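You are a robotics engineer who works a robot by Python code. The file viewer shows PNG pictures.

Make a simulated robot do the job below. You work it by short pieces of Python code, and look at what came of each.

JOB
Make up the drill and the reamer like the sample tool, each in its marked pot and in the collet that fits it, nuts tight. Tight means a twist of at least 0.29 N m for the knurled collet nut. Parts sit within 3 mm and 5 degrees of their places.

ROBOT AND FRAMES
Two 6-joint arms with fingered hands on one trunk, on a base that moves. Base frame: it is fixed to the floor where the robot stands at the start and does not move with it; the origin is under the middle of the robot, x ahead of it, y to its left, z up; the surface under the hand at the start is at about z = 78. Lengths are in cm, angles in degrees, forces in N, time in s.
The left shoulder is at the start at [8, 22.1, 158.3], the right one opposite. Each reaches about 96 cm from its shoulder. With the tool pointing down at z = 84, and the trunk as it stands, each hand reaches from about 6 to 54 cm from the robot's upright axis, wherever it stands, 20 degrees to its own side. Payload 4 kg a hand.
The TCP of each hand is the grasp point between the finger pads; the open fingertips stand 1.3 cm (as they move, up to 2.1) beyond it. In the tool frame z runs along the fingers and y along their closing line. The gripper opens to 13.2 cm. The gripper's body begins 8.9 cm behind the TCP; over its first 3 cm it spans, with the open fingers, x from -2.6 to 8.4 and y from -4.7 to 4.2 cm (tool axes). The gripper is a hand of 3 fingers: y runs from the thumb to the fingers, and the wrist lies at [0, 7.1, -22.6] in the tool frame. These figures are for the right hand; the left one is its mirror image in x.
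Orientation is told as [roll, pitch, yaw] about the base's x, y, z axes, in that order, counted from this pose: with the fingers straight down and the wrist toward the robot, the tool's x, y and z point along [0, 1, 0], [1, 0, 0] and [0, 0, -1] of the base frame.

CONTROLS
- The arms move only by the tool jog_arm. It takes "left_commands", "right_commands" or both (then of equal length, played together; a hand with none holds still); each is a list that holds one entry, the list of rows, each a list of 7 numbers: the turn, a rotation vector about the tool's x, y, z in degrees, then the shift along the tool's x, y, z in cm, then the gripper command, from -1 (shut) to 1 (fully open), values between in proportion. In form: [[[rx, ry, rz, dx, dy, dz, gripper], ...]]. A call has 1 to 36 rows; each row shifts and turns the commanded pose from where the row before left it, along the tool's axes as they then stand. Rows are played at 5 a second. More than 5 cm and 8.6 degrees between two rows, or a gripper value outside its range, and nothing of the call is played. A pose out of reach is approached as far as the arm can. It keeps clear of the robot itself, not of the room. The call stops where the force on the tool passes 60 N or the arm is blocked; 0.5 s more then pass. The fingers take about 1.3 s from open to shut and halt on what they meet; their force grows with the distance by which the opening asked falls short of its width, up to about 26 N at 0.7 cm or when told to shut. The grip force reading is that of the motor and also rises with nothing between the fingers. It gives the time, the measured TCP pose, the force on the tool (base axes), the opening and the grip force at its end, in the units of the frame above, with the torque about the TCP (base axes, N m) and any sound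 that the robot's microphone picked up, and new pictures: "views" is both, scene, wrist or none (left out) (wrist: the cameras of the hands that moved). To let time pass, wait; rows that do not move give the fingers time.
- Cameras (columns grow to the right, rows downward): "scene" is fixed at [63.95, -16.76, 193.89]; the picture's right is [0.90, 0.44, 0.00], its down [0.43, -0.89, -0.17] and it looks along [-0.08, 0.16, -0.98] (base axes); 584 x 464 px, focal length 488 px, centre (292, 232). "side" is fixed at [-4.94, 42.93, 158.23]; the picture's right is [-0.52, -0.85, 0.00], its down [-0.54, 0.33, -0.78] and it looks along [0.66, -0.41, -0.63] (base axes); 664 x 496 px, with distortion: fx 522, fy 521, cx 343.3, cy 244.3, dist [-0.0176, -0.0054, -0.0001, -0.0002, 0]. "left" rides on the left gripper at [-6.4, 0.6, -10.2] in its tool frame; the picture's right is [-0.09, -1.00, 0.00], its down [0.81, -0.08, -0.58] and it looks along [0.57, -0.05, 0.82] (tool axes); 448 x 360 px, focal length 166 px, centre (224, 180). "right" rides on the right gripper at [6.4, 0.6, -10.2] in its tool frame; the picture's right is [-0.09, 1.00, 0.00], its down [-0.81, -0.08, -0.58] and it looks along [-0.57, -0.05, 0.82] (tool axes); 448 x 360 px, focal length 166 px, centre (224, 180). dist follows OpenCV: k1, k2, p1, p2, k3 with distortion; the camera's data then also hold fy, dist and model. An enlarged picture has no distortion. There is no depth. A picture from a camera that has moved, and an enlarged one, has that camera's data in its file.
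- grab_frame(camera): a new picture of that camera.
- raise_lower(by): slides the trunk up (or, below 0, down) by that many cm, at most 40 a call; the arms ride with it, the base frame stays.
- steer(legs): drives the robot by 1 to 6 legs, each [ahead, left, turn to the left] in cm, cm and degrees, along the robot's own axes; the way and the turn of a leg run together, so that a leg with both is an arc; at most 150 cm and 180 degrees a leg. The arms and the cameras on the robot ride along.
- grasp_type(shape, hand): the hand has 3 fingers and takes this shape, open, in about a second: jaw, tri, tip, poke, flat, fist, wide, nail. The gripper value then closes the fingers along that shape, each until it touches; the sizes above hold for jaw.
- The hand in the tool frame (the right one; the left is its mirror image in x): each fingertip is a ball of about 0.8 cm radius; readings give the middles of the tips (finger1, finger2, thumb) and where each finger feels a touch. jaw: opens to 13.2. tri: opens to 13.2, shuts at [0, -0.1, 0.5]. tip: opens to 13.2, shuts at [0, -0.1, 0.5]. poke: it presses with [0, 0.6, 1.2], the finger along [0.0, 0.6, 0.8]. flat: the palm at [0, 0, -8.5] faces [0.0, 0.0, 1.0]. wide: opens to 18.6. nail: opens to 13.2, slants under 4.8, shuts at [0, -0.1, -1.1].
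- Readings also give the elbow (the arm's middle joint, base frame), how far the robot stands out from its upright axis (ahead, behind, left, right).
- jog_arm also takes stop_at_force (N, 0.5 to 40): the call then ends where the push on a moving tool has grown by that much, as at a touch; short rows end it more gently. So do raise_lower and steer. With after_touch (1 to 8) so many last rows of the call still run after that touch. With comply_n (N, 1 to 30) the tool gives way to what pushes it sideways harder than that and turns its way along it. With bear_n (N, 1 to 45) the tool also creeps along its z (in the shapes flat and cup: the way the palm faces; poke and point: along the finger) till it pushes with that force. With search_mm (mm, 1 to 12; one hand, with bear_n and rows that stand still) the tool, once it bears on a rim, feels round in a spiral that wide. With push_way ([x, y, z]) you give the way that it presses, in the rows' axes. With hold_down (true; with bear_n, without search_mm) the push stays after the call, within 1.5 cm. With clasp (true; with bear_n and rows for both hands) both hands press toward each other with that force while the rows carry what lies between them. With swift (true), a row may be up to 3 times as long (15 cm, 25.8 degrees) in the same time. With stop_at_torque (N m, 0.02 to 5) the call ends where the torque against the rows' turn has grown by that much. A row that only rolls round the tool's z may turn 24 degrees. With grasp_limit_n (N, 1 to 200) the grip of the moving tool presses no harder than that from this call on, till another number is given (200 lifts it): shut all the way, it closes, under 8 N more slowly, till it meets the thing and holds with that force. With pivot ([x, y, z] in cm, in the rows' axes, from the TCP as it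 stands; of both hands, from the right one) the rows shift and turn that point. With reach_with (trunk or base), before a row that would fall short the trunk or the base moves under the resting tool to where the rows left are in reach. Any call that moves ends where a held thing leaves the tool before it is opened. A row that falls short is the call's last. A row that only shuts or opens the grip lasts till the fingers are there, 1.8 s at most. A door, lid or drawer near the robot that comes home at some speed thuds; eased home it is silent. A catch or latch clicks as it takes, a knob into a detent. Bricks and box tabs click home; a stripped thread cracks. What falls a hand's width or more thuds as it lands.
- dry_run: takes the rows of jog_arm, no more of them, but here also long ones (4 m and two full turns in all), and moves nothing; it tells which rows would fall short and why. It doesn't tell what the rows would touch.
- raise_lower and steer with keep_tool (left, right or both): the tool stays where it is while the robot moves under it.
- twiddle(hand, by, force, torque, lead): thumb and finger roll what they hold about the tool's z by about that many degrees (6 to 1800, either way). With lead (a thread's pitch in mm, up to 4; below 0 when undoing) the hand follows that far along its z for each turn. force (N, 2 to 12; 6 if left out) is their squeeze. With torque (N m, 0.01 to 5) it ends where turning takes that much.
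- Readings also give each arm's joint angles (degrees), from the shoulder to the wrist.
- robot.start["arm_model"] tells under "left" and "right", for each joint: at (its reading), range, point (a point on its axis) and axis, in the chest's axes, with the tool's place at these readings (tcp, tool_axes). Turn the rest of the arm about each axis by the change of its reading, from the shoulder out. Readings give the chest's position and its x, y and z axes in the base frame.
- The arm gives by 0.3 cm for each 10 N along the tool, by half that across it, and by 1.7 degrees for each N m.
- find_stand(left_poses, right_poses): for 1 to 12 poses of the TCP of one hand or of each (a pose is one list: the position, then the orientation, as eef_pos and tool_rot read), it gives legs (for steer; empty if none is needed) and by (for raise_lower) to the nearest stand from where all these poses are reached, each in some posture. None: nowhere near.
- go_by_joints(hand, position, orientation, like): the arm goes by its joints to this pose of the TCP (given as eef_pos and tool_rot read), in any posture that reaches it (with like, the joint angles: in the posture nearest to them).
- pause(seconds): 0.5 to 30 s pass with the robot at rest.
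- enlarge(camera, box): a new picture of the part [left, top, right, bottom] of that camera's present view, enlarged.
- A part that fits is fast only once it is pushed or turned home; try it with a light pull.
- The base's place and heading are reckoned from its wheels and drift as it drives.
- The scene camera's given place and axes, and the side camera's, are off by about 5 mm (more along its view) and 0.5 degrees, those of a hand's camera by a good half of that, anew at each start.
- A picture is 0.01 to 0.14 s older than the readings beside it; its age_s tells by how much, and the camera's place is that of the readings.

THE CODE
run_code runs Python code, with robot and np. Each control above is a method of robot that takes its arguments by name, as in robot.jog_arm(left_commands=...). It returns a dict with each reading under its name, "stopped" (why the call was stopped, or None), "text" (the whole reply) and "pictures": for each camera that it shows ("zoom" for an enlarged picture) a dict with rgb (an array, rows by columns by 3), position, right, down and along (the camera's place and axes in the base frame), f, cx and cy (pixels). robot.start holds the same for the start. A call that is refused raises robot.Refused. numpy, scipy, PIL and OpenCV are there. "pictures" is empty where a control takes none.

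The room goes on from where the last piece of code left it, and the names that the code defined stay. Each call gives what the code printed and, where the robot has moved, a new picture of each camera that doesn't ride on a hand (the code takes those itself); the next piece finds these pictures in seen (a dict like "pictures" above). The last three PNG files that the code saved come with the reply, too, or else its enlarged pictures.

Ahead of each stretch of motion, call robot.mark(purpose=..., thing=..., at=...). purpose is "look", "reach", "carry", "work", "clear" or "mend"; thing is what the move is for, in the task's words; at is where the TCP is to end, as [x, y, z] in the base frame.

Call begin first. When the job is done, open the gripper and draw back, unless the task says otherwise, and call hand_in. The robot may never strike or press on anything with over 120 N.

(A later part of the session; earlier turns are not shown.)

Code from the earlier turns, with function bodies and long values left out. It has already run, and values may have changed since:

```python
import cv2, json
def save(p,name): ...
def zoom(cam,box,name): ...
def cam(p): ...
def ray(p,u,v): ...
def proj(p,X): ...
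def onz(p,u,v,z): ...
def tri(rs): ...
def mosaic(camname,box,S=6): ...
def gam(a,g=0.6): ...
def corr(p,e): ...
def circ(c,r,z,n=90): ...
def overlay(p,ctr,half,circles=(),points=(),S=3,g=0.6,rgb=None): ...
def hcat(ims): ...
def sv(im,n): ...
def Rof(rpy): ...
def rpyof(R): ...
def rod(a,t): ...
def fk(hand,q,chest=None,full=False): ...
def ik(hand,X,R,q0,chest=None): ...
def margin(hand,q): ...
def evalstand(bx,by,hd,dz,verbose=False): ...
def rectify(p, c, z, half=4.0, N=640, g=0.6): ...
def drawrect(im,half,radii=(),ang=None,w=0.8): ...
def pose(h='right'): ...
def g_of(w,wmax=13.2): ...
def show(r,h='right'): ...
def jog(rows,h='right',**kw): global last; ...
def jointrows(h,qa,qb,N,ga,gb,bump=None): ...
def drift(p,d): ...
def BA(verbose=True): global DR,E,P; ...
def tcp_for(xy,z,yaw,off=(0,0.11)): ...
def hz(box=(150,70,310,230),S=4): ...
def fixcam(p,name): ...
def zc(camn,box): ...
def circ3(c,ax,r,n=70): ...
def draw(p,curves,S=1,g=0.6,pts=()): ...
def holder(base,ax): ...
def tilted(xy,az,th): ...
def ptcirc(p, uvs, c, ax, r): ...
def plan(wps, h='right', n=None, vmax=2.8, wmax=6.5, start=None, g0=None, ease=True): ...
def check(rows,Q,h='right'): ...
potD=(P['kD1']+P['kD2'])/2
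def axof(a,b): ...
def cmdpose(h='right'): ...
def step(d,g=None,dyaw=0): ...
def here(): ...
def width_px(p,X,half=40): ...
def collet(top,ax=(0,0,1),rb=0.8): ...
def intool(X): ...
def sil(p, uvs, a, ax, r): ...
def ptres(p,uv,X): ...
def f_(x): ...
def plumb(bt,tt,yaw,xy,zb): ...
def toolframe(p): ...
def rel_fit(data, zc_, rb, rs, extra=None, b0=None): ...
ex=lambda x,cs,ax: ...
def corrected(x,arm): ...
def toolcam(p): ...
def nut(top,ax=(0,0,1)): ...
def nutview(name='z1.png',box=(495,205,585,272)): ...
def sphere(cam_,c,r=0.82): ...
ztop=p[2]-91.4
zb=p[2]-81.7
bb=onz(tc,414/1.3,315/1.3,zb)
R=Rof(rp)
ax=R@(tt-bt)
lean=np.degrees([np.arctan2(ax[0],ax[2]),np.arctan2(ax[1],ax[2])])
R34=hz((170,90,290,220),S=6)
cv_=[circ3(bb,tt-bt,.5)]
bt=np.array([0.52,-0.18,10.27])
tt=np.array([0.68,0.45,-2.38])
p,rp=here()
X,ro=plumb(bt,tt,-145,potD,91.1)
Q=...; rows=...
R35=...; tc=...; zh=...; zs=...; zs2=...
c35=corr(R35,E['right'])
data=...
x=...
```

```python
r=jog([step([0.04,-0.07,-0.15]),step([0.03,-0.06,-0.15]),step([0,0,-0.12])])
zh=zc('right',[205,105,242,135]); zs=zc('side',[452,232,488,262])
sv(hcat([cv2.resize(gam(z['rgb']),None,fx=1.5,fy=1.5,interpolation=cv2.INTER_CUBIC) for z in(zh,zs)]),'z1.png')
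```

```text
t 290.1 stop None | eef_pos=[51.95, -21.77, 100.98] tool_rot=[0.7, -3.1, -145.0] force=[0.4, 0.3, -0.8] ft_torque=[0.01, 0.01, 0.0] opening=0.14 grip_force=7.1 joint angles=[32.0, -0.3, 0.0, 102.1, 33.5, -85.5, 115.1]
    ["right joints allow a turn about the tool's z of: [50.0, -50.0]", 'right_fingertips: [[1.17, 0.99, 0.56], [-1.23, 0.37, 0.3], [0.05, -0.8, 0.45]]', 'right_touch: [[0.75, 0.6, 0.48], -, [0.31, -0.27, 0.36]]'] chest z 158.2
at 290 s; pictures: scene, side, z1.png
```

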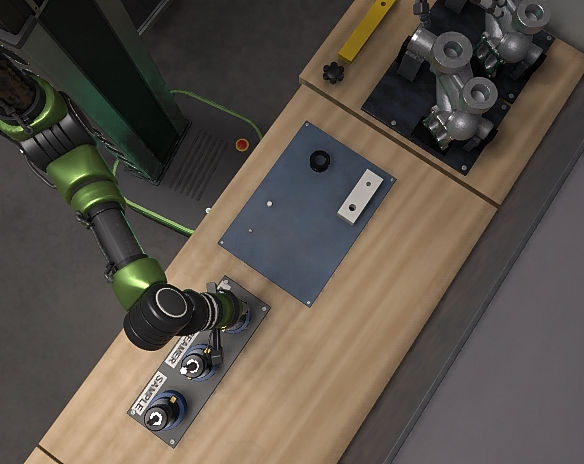

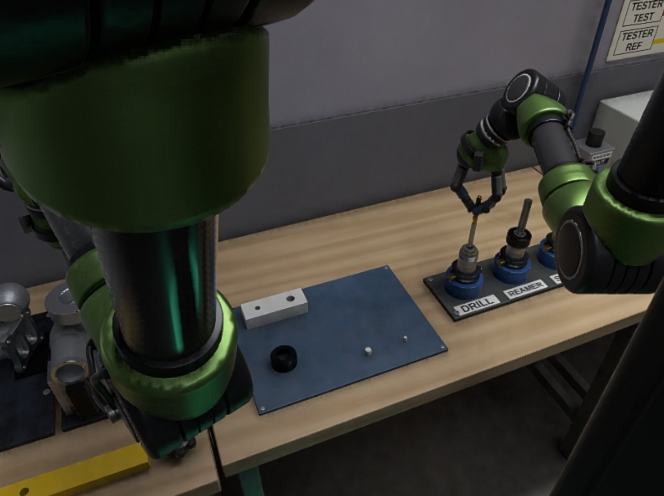

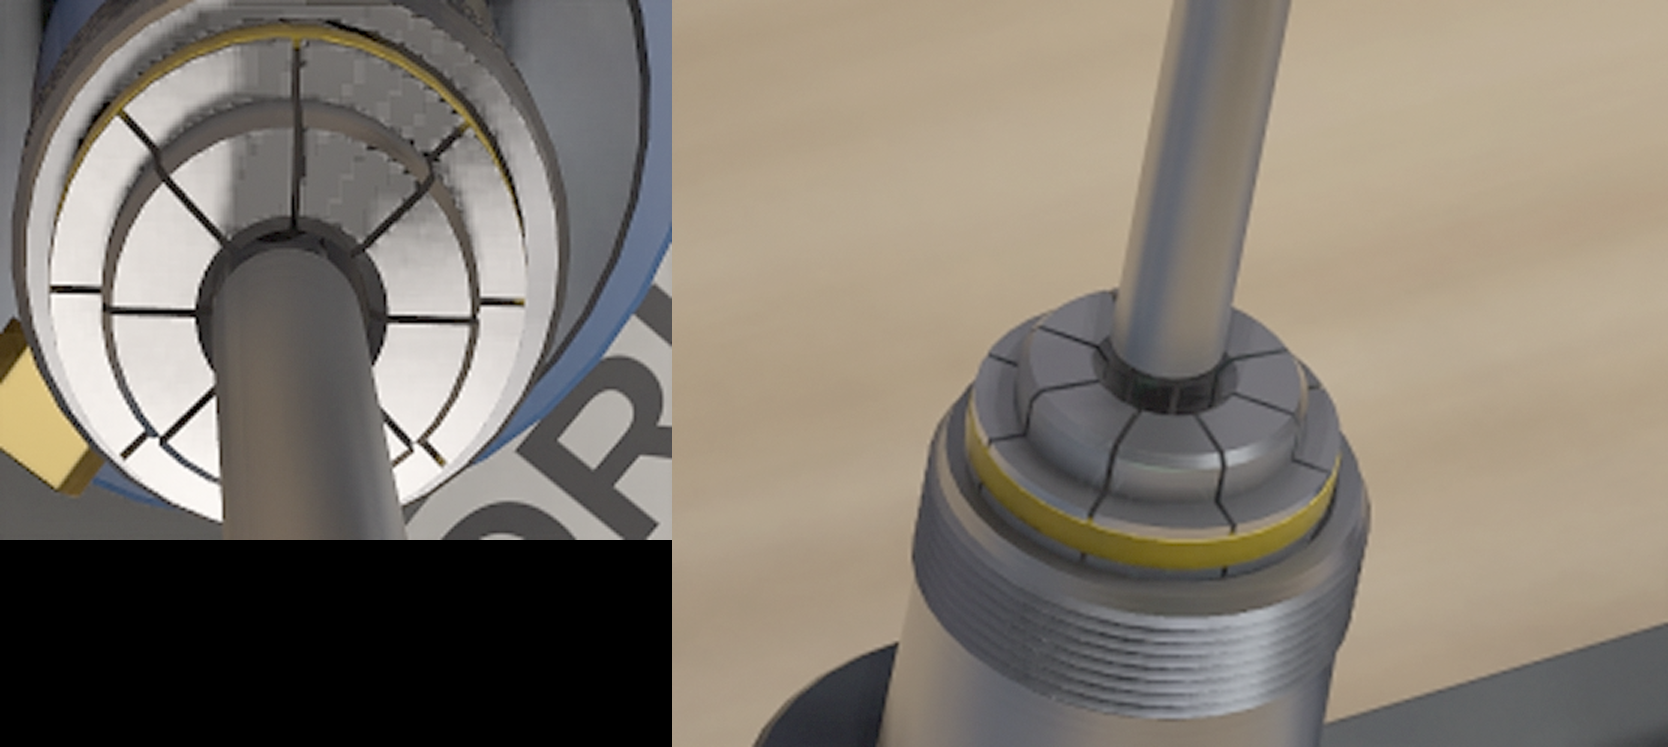

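```python
rows=[step([0,0,-0.1])]*7+[step([0,0,-0.2])]*2+[step([0,0,-0.35])]*11+[step([0,0,-0.17])]*6
r=jog(rows,stop_at_force=3.5); print(cmdpose())
R36=hz((160,70,300,240),S=4); zs=zc('side',[440,190,550,280])
sv(hcat([gam(R36['rgb']),cv2.resize(gam(zs['rgb']),None,fx=1.5,fy=1.5)]),'z1.png')
```

```text
t 295.6 stop stopped in row 25 (right hand): the force on the tool changed by as much as was asked; the commanded pose now lies on the row's line, as far along as the tool got | eef_pos=[52.1, -21.85, 95.8] tool_rot=[0.7, -3.1, -145.0] force=[0.1, 0.6, 1.8] ft_torque=[0.0, 0.01, 0.02] opening=0.18 grip_force=6.6 joint angles=[31.9, -0.4, 0.0, 93.4, 34.1, -78.2, 110.3]
    ["right joints allow a turn about the tool's z of: [50.0, -60.0]", "stopped in row 25 (right hand): the force on the tool changed by as much as was asked; the commanded pose now lies on the row's line, as far along as the tool got", 'right_fingertips: [[1.21, 1.0, 0.49], [-1.23, 0.37, 0.3], [0.05, -0.8, 0.45]]', 'right_touch: [[0.81, 0.64, 0.46], -, [0.4, -0.26, 0.41]]'] chest z 158.2
[ 51.93 -21.83  95.74]
at 296 s; pictures: scene, side, z1.png
```

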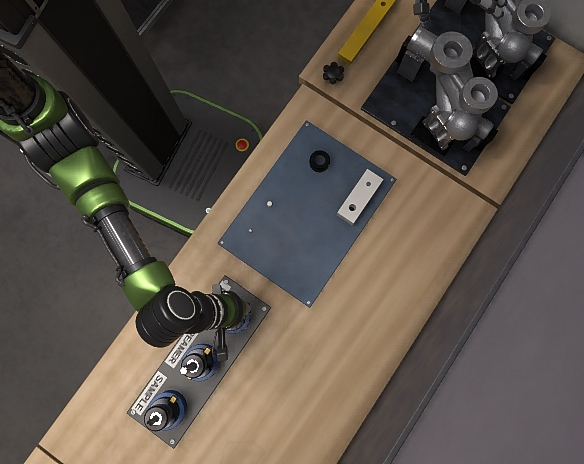

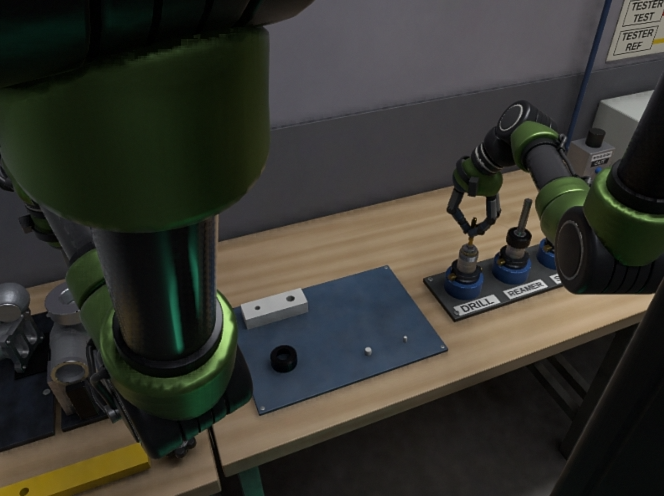

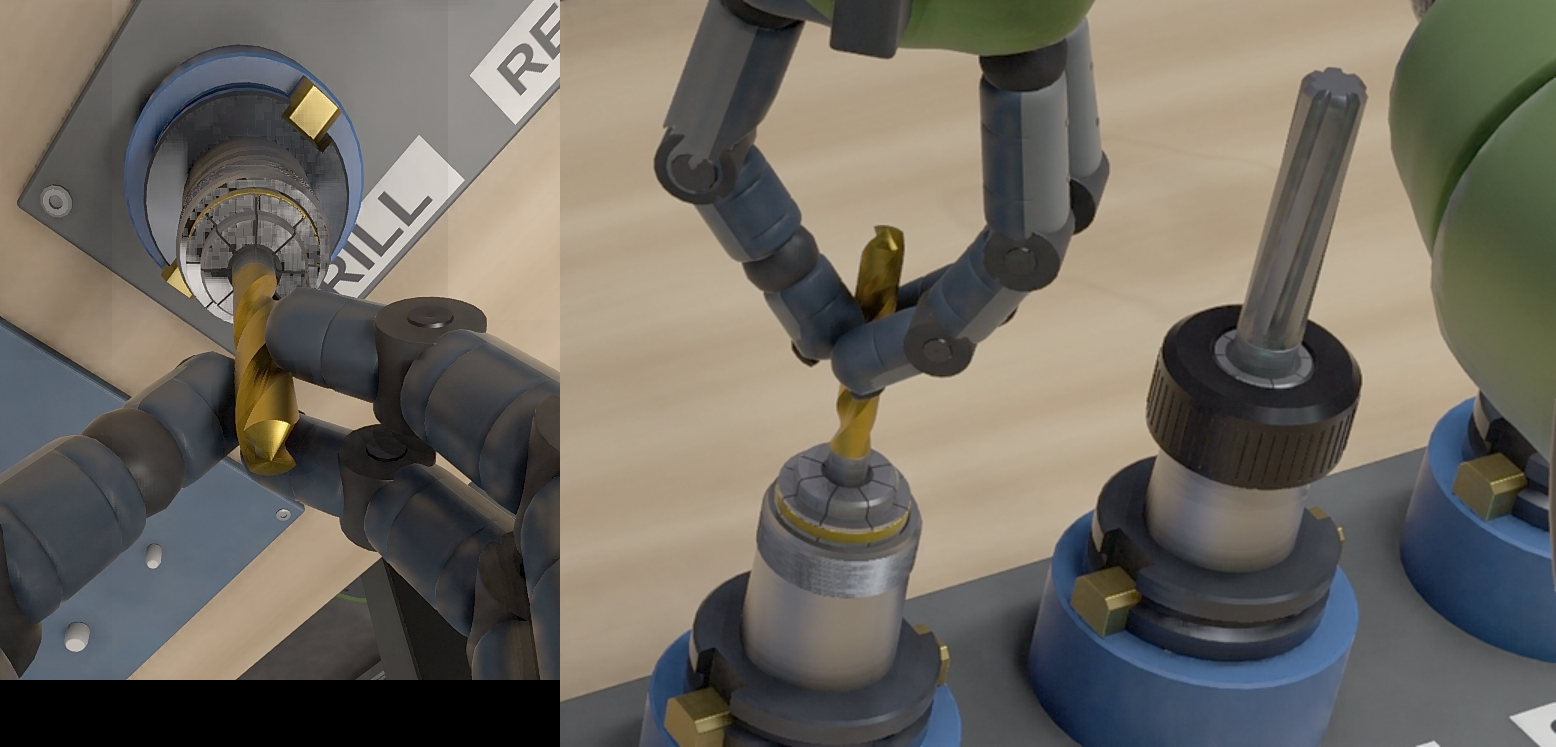

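```python
p,rp=here()
robot.mark(purpose='clear',thing='drill',at=list(map(float,p+[0,0,4.5])))
r=jog([[0,0,0,0,0,0,g_of(1.5)],[0,0,0,0,0,0,g_of(5.0)]])
p,rp=here(); X=tcp_for(P['nA'][:2]+[-0.08,-0.1],80.82,-122,(0.0,0.15))
rows,Q=plan([(p+[0,0,3.8],[0,0,-145],g_of(6.0),1.0),(p+[0.3,4,5.2],-143,g_of(7),1.8),([53.2,3,97],-131,g_of(8),3.4),(X+[-0.2,-2.2,7],-122,g_of(8),2.9),(X+[0,0,3.4],-122,g_of(8),1.2)],start=(p,rp))
if check(rows,Q):
    robot.mark(purpose='reach',thing='collet nut for the drill',at=list(map(float,X)))
    r=jog(rows); print('cmd',cmdpose(),X)
    R37=hz((130,50,330,220)); c=corr(R37,E['right']); h=P['nA']
    sv(hcat([gam(R37['rgb'],.5),drawrect(rectify(c,h,81.17,3.2,g=.5),3.2,(1.35,2.2))]),'z1.png'); print(toolframe(R37)[0],h)
```

```text
t 297.3 stop None | eef_pos=[52.08, -21.83, 95.78] tool_rot=[0.7, -3.1, -145.0] force=[-0.8, 0.0, -0.5] ft_torque=[0.0, -0.05, -0.03] opening=5.01 grip_force=0.1 joint angles=[31.9, -0.4, 0.0, 93.4, 34.1, -78.2, 110.3]
    ["right joints allow a turn about the tool's z of: [50.0, -60.0]", 'right_mean force: [-0.08, -0.15, 0.44]', 'right_fingertips: [[1.16, 3.36, 0.5], [-1.21, 3.15, 0.47], [-0.01, -3.34, 0.42]]'] chest z 158.2
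23 rows; margin 31 every row is in reach
t 302.4 stop None | eef_pos=[54.39, 20.08, 84.18] tool_rot=[-0.1, 0.0, -122.1] force=[0.7, -1.1, 0.7] ft_torque=[-0.02, -0.01, -0.01] opening=7.79 grip_force=0.1 joint angles=[-27.7, 8.9, 0.0, 61.7, 31.1, -38.7, 130.9]
    ["right joints allow a turn about the tool's z of: [20.0, -90.0]", 'right_fingertips: [[1.28, 4.62, 0.51], [-1.16, 4.82, 0.49], [0.03, -4.98, 0.43]]'] chest z 158.36
cmd [54.28 19.92 84.31] [54.22 19.93 80.82]
[54.35 20.14 84.19] [54.22 19.9  81.18]
at 302 s; pictures: scene, side, z1.png
```

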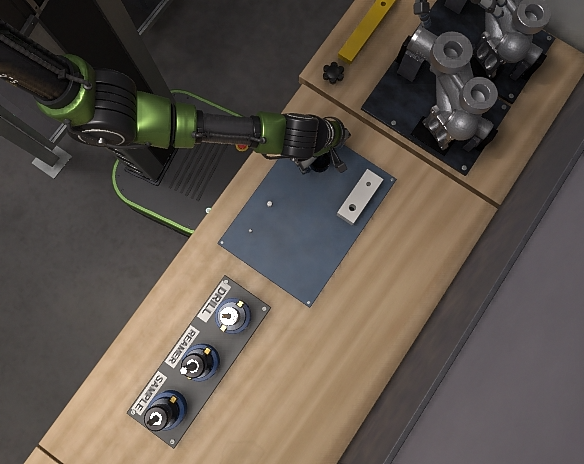

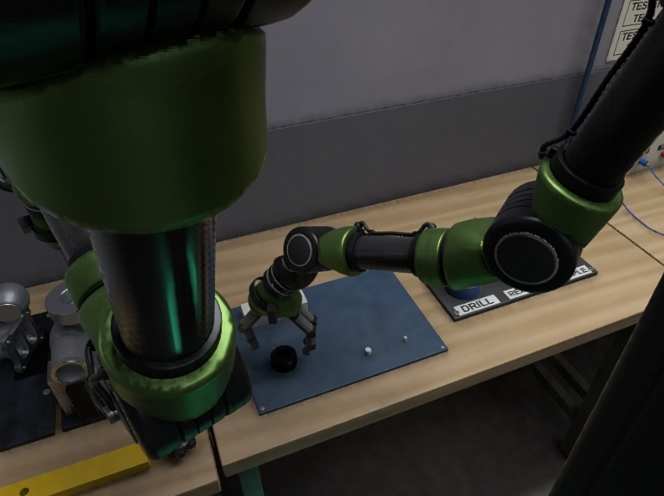

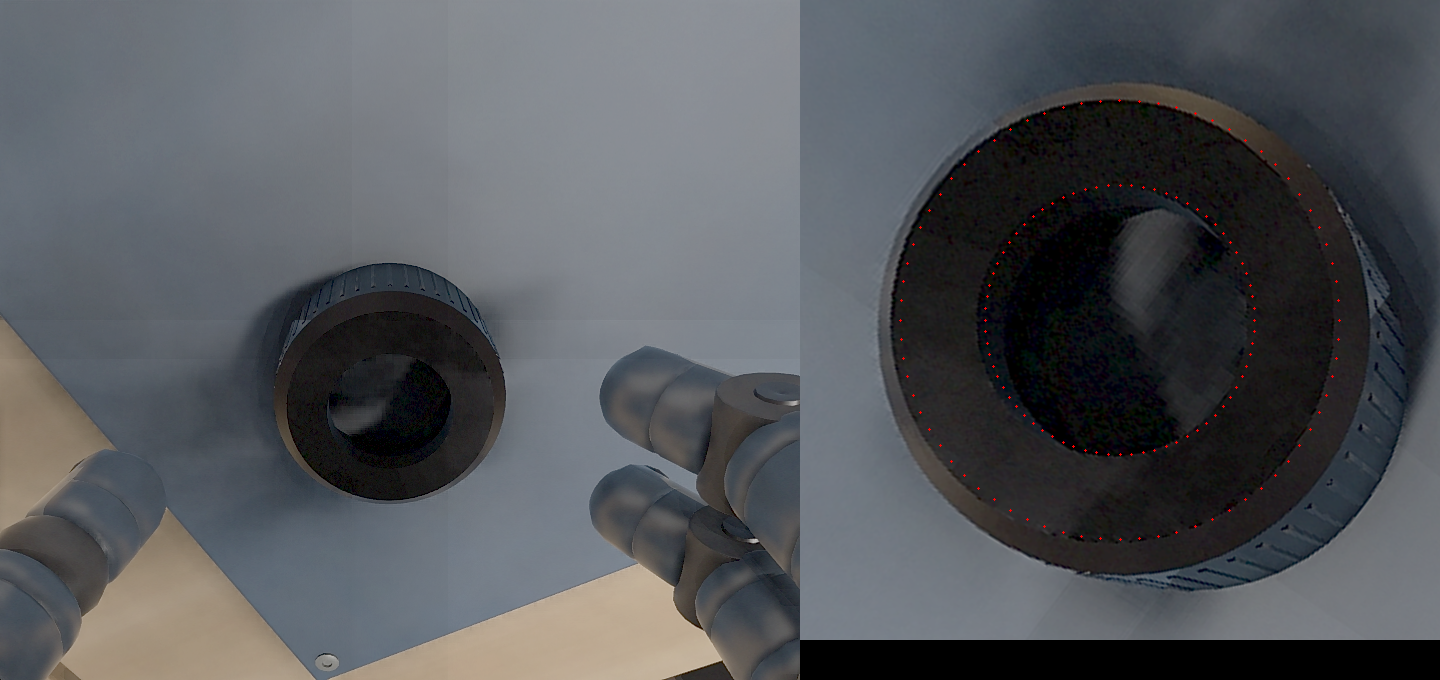

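```python
p,rp=here(); X=p+Rof(rp)@[0,0.12,0]; X[2]=80.75
rows,Q=plan([(X+[0,0,1.6],-122,g_of(7.6),0.65),(X,-122,g_of(6.4),0.55)],start=(p,rp))
r=jog(rows+[[0,0,0,0,0,0,g_of(5.5)],[0,0,0,0,0,0,-1],[0,0,0,0,0,0,-1]],grasp_limit_n=14)
R38=hz((130,70,330,240)); tc=toolcam(R38); zg=pose()[0][2]; zg2=cmdpose()[2]; print(zg,zg2)
ztop=(zg+zg2)/2-81.15
sv(hcat([draw(tc,[circ([0,0.2],1.37,ztop),circ([0,0.2],2.24,ztop)],g=.5),drawrect(rectify(tc,[0,0.2],ztop,3.2,g=.5),3.2,(1.37,2.24))]),'z1.png')
```

```text
t 305.9 stop None | eef_pos=[54.21, 19.91, 80.71] tool_rot=[-0.1, 0.0, -122.1] force=[1.5, -0.6, 0.9] ft_torque=[-0.01, 0.03, -0.01] opening=4.34 grip_force=13.7 joint angles=[-27.7, 12.5, 0.0, 49.9, 37.5, -32.0, 123.1]
    ["right joints allow a turn about the tool's z of: [10.0, -60.0]", 'right_mean force: [0.15, -0.01, -0.14]', 'right_fingertips: [[1.14, 3.06, 0.54], [-1.12, 2.96, 0.47], [0.03, -2.88, 0.4]]', 'right_touch: [[1.0, 2.49, 0.46], [-0.93, 2.5, 0.53], [-0.08, -2.27, 0.44]]'] chest z 158.36
80.71 80.70336170628867
at 306 s; pictures: scene, side, z1.png
```

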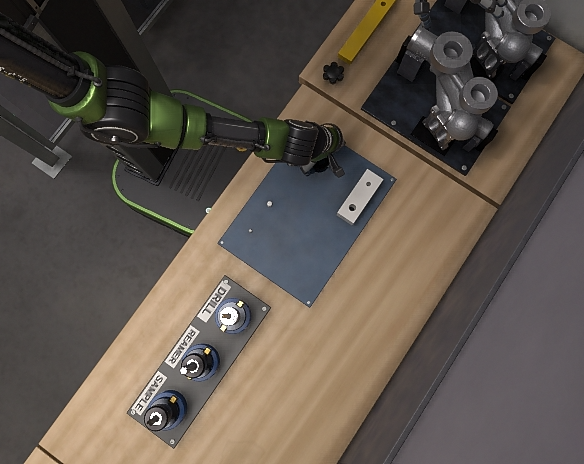

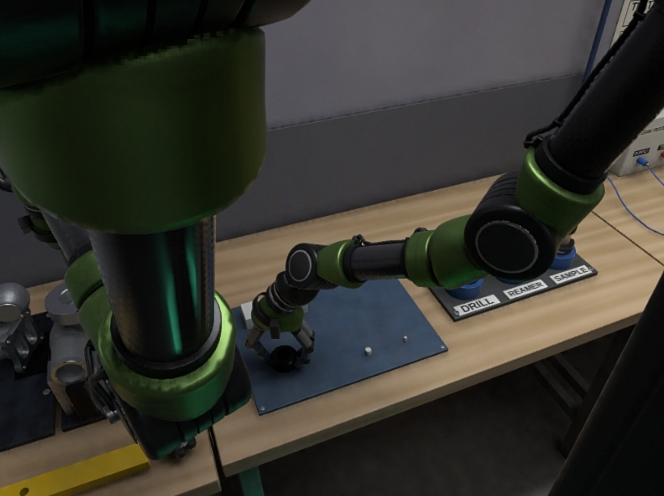

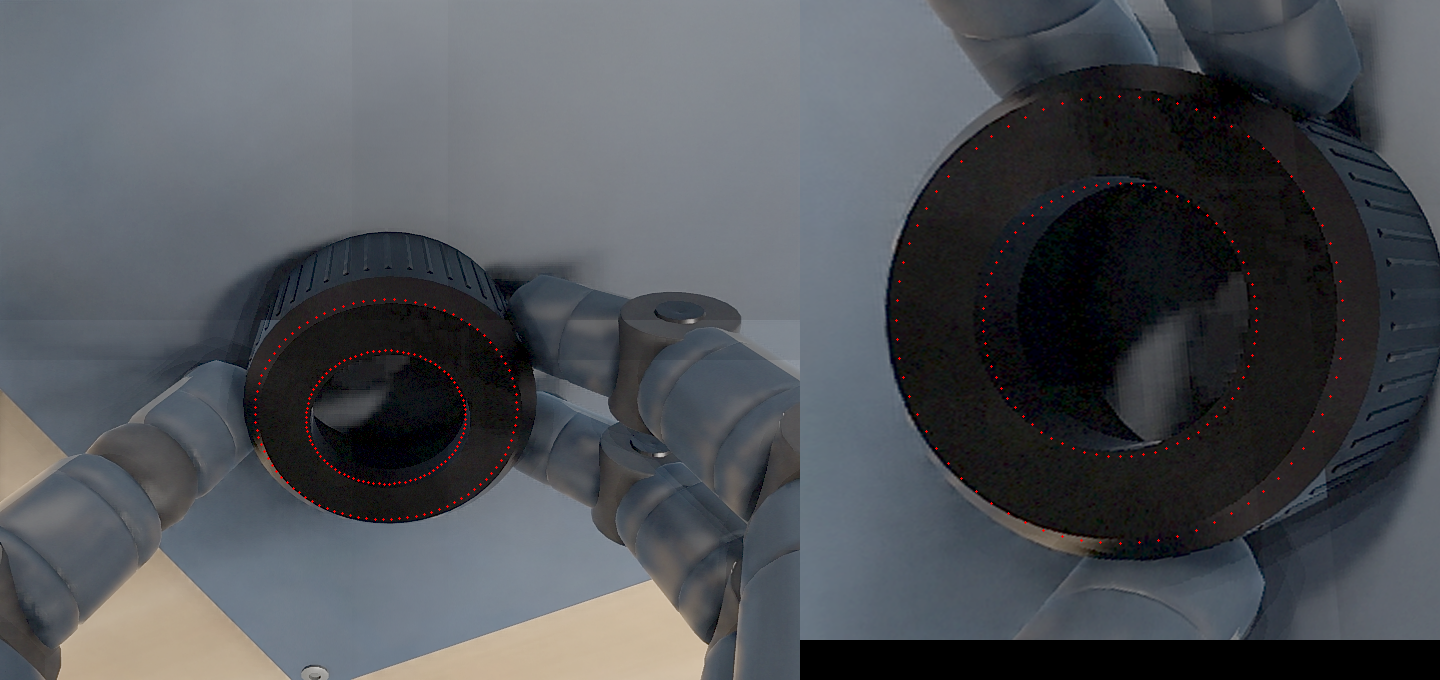

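```python
p,rp=here(); X=tcp_for(potD[:2]+[0.03,0],101.0,-135,(-0.06,0.26))
rows,Q=plan([(p+[0,0,1.5],-122,None,0.8),(p+[-0.3,-4.5,9.5],-123,None,2.5),([53,-5,100.5],-130,None,3.2),(X+[0.2,2.8,1.6],-135,None,2.6),(X,-135,None,0.9)],start=(p,rp))
if check(rows,Q):
    robot.mark(purpose='carry',thing='collet nut over the drill onto its holder',at=list(map(float,X+[0,0,-10.3])))
    r=jog(rows)
    p,rp=here(); print(p,X)
    if not r['stopped'] and abs(r['right_opening']-4.3)<0.3:
        X2=X.copy(); X2[2]=92.2
        rows,Q=plan([(X2,[0,0,-135],None,0.55)],start=(p,rp))
        r=jog(rows,stop_at_force=4); print(cmdpose())
        R39=hz((140,60,320,300)); c=corr(R39,E['right']); zs=zc('side',[432,195,532,295])
        cv_=nut([*potD[:2],92.65])+[circ(potD,3.13,84.65),circ(potD,4,82.6)]
        sv(hcat([draw(c,cv_,1,g=.5),draw(zs,cv_[:3]+[circ(potD,2.0,88.1)],1.7)]),'z1.png')
```

```text
23 rows; margin 23 every row is in reach
t 311.0 stop None | eef_pos=[52.21, -22.27, 101.02] tool_rot=[0.0, 0.4, -134.9] force=[-0.8, -0.5, -1.5] ft_torque=[-0.03, -0.01, 0.01] opening=4.34 grip_force=13.8 joint angles=[34.8, 1.7, 0.0, 99.3, 39.6, -91.6, 104.9]
    ["right joints allow a turn about the tool's z of: [60.0, -40.0]", 'right_fingertips: [[1.24, 3.0, 0.45], [-1.21, 2.92, 0.55], [0.03, -2.88, 0.4]]', 'right_touch: [[1.02, 2.49, 0.5], [-0.88, 2.56, 0.45], [0.03, -2.26, 0.38]]'] chest z 158.37
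[ 52.23 -22.24 101.01] [ 52.22 -22.29 101.  ]
t 315.3 stop None | eef_pos=[52.15, -22.23, 92.09] tool_rot=[-0.2, -0.2, -134.9] force=[-0.6, -0.9, -2.5] ft_torque=[-0.01, -0.02, -0.01] opening=4.34 grip_force=13.9 joint angles=[34.5, 2.7, 0.0, 83.2, 39.8, -80.1, 95.6]
    ["right joints allow a turn about the tool's z of: [60.0, -70.0]", 'right_fingertips: [[1.24, 3.0, 0.45], [-1.21, 2.92, 0.55], [0.03, -2.88, 0.4]]', 'right_touch: [[0.91, 2.52, 0.56], [-0.89, 2.54, 0.53], [-0.02, -2.3, 0.43]]'] chest z 158.37
[ 52.17 -22.3   92.1 ]
at 315 s; pictures: scene, side, z1.png
```

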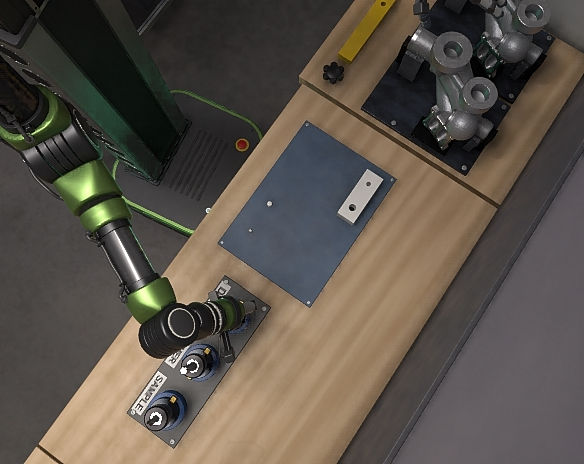

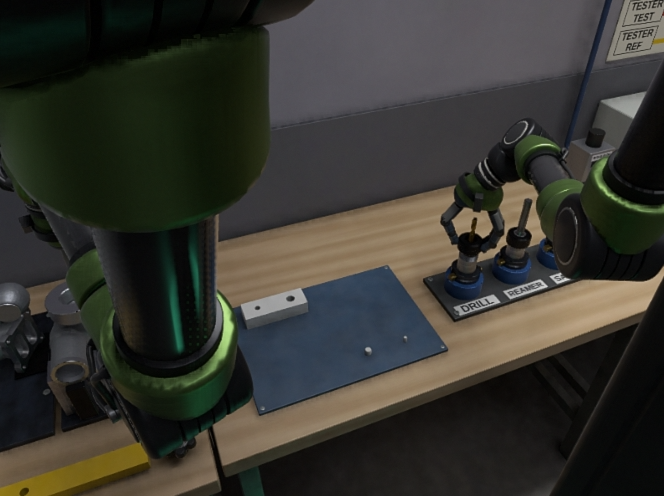

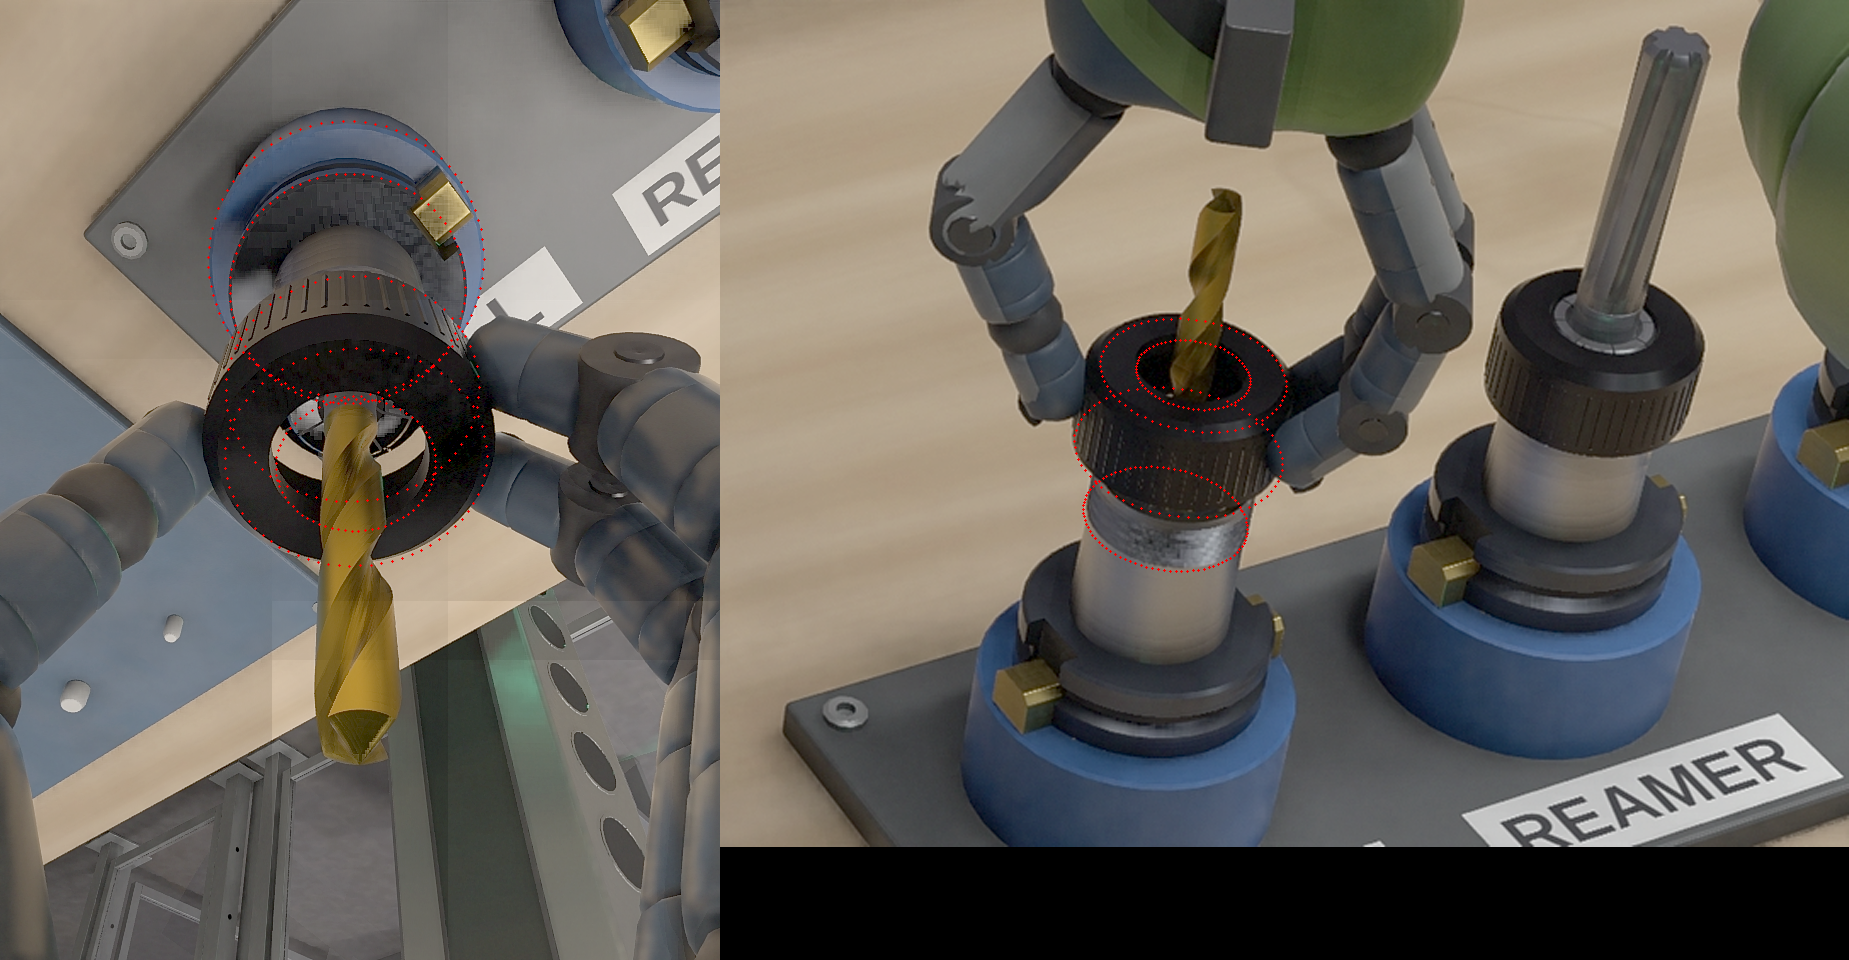

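```python
rows=[step([0,0,-0.18])]*11; rows[0]=[0,0,0,0,0.07,0.18,-1]
r=jog(rows,stop_at_force=5); print(cmdpose())
zs=zc('side',[440,220,540,295]); zh=zc('right',[160,100,300,212])
cv_=nut([*potD[:2],91.13])
sv(hcat([draw(zs,cv_,1.5,g=.5),cv2.resize(gam(zh['rgb'],.5),None,fx=2,fy=2,interpolation=cv2.INTER_CUBIC)]),'z1.png')
```

```text
t 318.2 stop stopped in row 11 (right hand): the force on the tool changed by as much as was asked; the commanded pose now lies on the row's line, as far along as the tool got | eef_pos=[52.1, -22.24, 90.62] tool_rot=[-0.2, -0.2, -134.9] force=[-0.9, 3.0, 0.8] ft_torque=[-0.01, -0.01, 0.0] opening=4.33 grip_force=14.4 joint angles=[34.7, 3.2, 0.0, 80.1, 40.1, -78.2, 93.7]
    ["right joints allow a turn about the tool's z of: [60.0, -80.0]", "stopped in row 11 (right hand): the force on the tool changed by as much as was asked; the commanded pose now lies on the row's line, as far along as the tool got", 'right_fingertips: [[1.24, 3.0, 0.45], [-1.21, 2.92, 0.55], [0.03, -2.88, 0.4]]', 'right_touch: [[0.92, 2.49, 0.44], [-0.88, 2.41, 0.47], [-0.11, -2.33, 0.37]]'] chest z 158.37
[ 52.14 -22.37  90.5 ]
at 318 s; pictures: scene, side, z1.png
```

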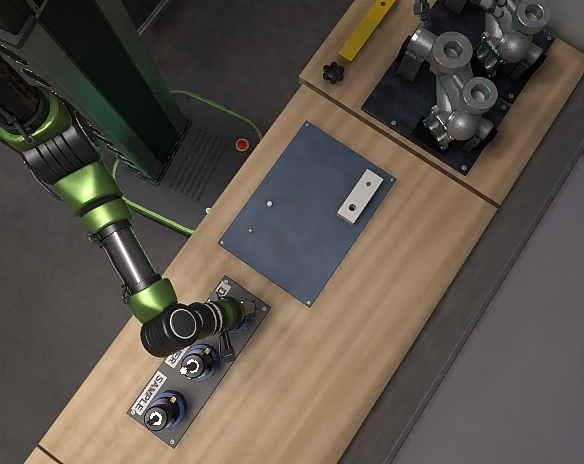

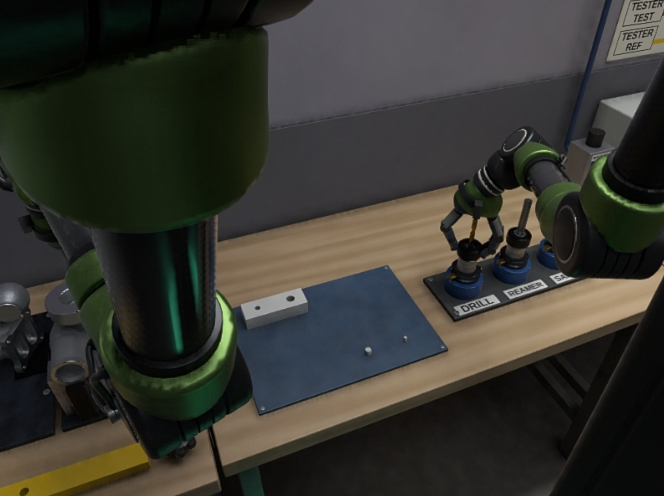

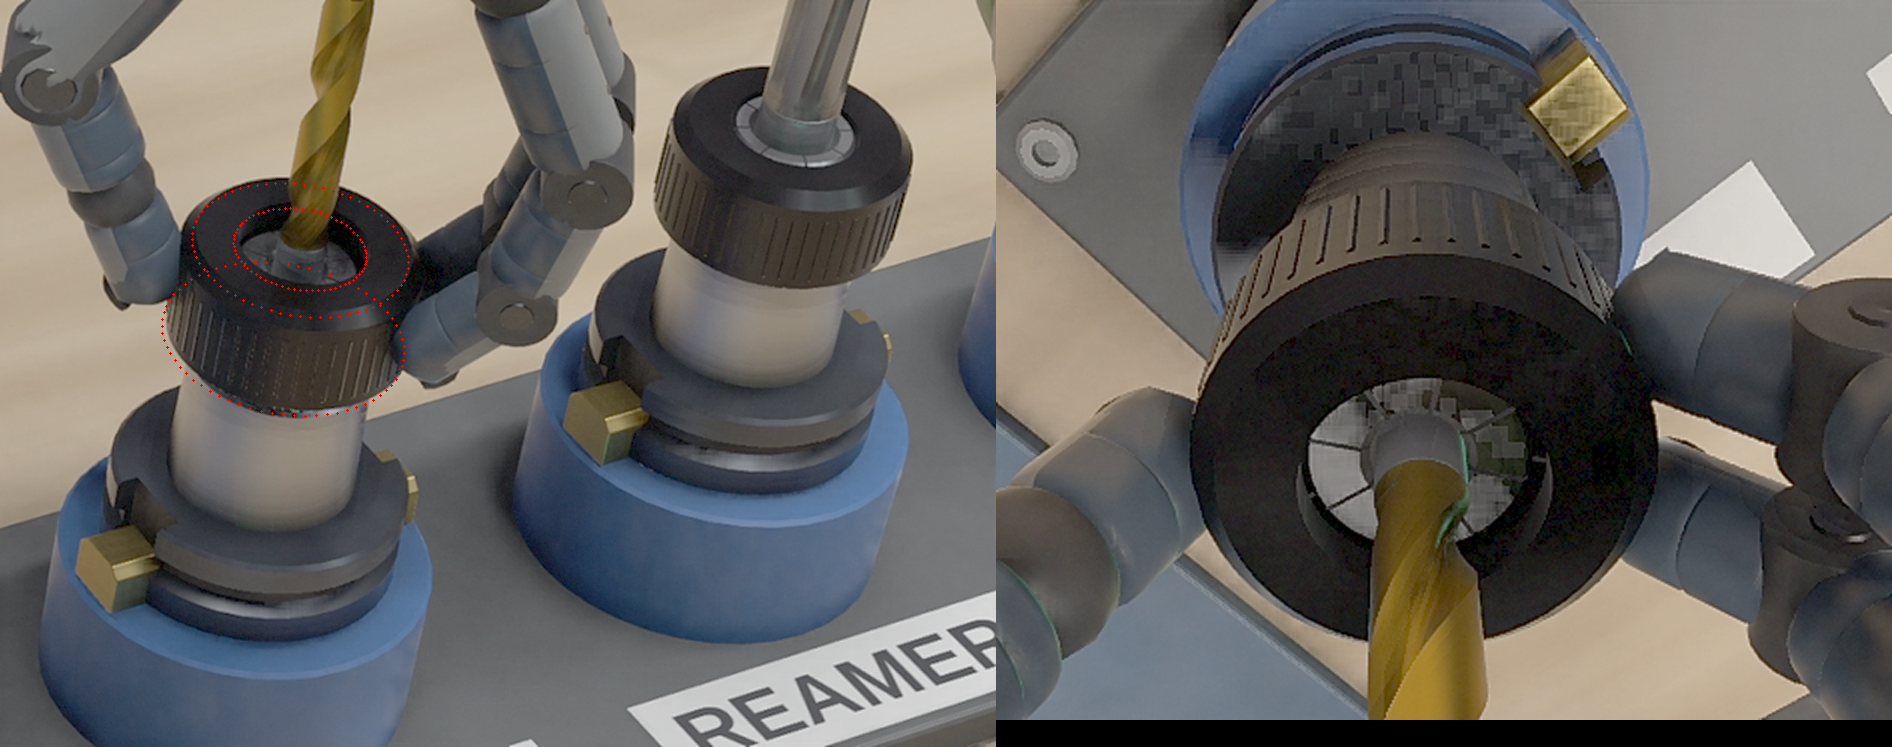

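```python
robot.mark(purpose='work',thing='collet nut on the drill holder, screw it down and tighten',at=[52.1,-22.3,90.1])
r=robot.twiddle(hand='right',by=1800,force=10,torque=0.4,lead=1.5); last=r; show(r)
n4=nutview(box=(440,220,540,295))
```

```text
t 378.1 stop None | eef_pos=[52.06, -22.72, 90.29] tool_rot=[-0.3, -0.3, -175.2] force=[0.0, 0.3, 0.4] ft_torque=[-0.04, 0.0, -0.01] opening=5.61 grip_force=0.1 joint angles=[31.3, -2.9, 0.0, 86.4, 28.3, -53.2, 133.2]
    ['fingers rolled: 460.0', 'strokes: 8', 'right_mean force: [0.17, 0.46, -0.19]', 'right_fingertips: [[1.18, 3.65, 0.66], [-1.22, 3.55, 0.52], [0.04, -3.71, 0.46]]'] chest z 158.37
at 378 s; pictures: scene, side, z1.png
```

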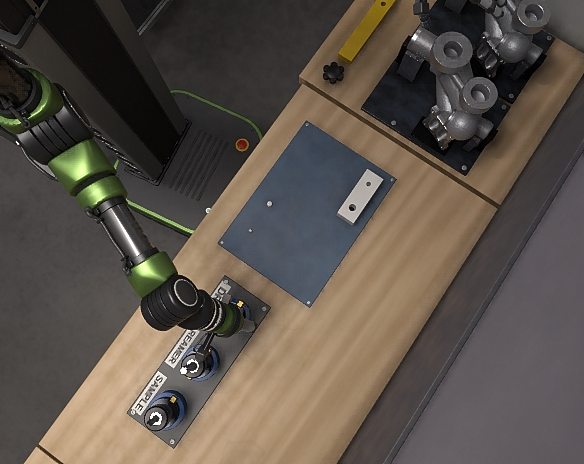

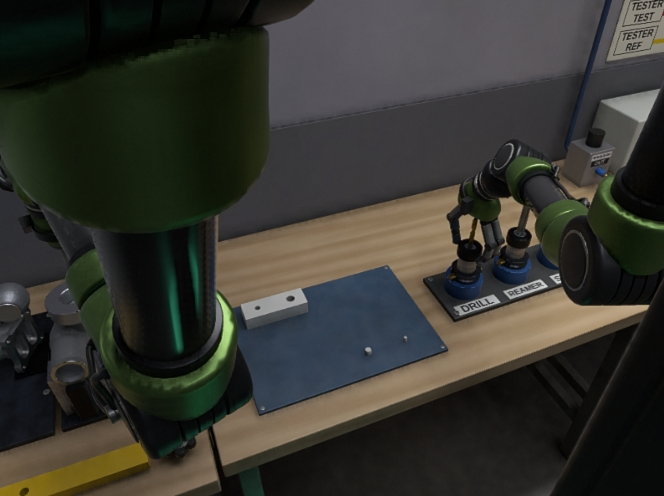

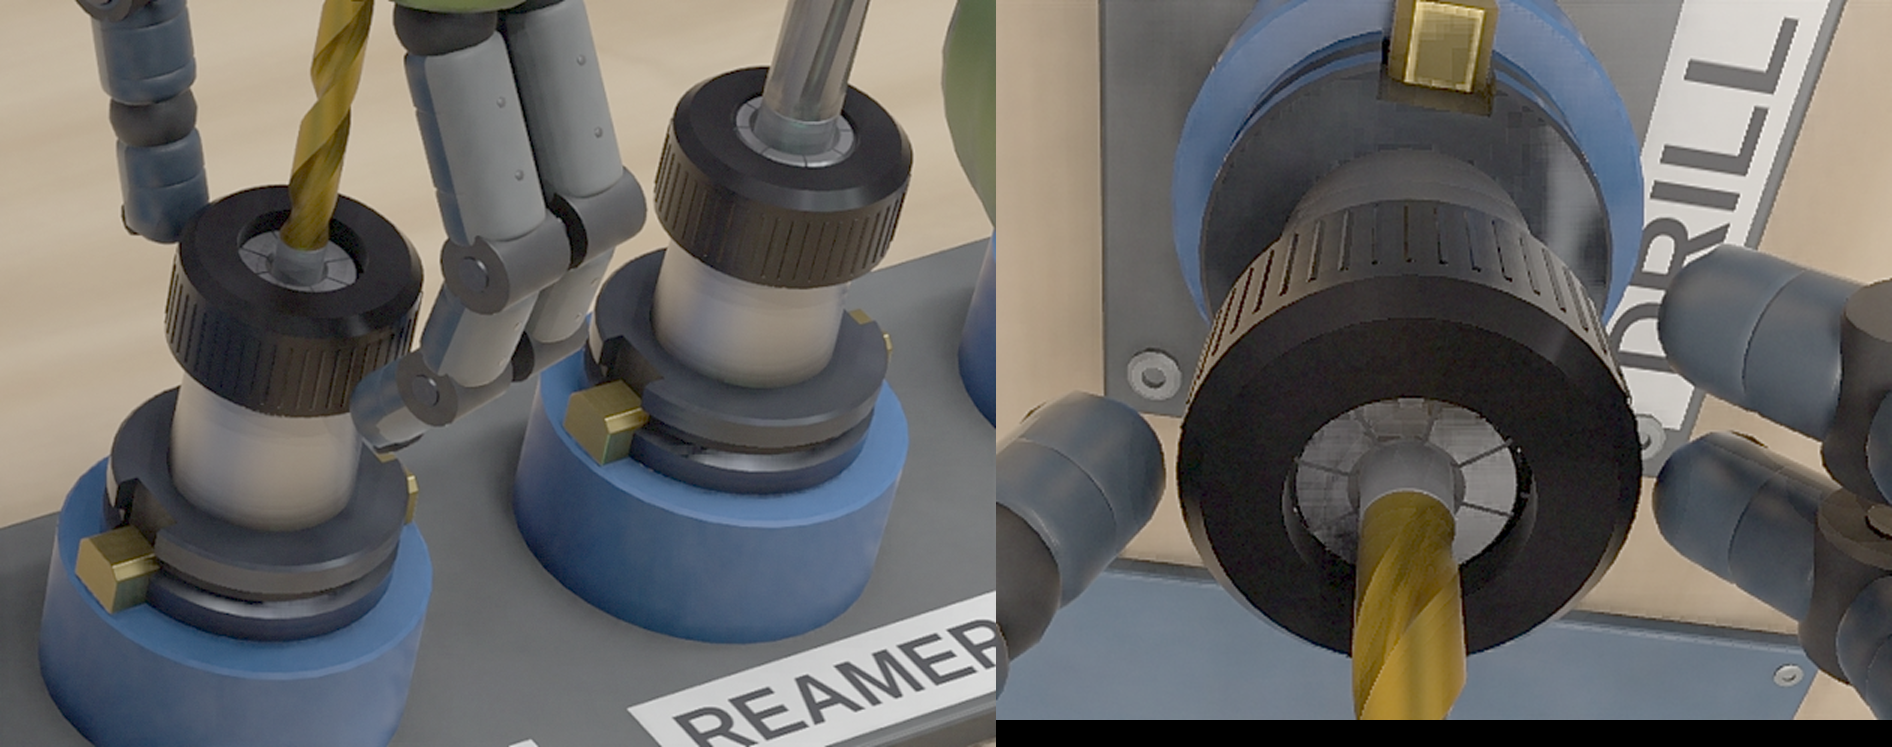

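```python
r=robot.twiddle(hand='right',by=1080,force=8,torque=0.2,lead=1.5); last=r; show(r)
n5=nutview(box=(440,220,540,295))
```

```text
t 442.8 stop None | eef_pos=[52.03, -22.52, 90.07] tool_rot=[-0.4, 0.1, -175.0] force=[0.5, -0.7, 0.7] ft_torque=[0.0, 0.02, -0.01] opening=5.46 grip_force=0.1 joint angles=[31.5, -2.9, 0.0, 85.7, 29.1, -52.5, 132.1]
    ['fingers rolled: 480.0', 'strokes: 8', 'right_mean force: [0.04, 0.12, -0.25]', 'right_fingertips: [[1.23, 3.59, 0.64], [-1.24, 3.6, 0.62], [0.04, -3.71, 0.46]]'] chest z 158.37
at 443 s; pictures: scene, side, z1.png
```

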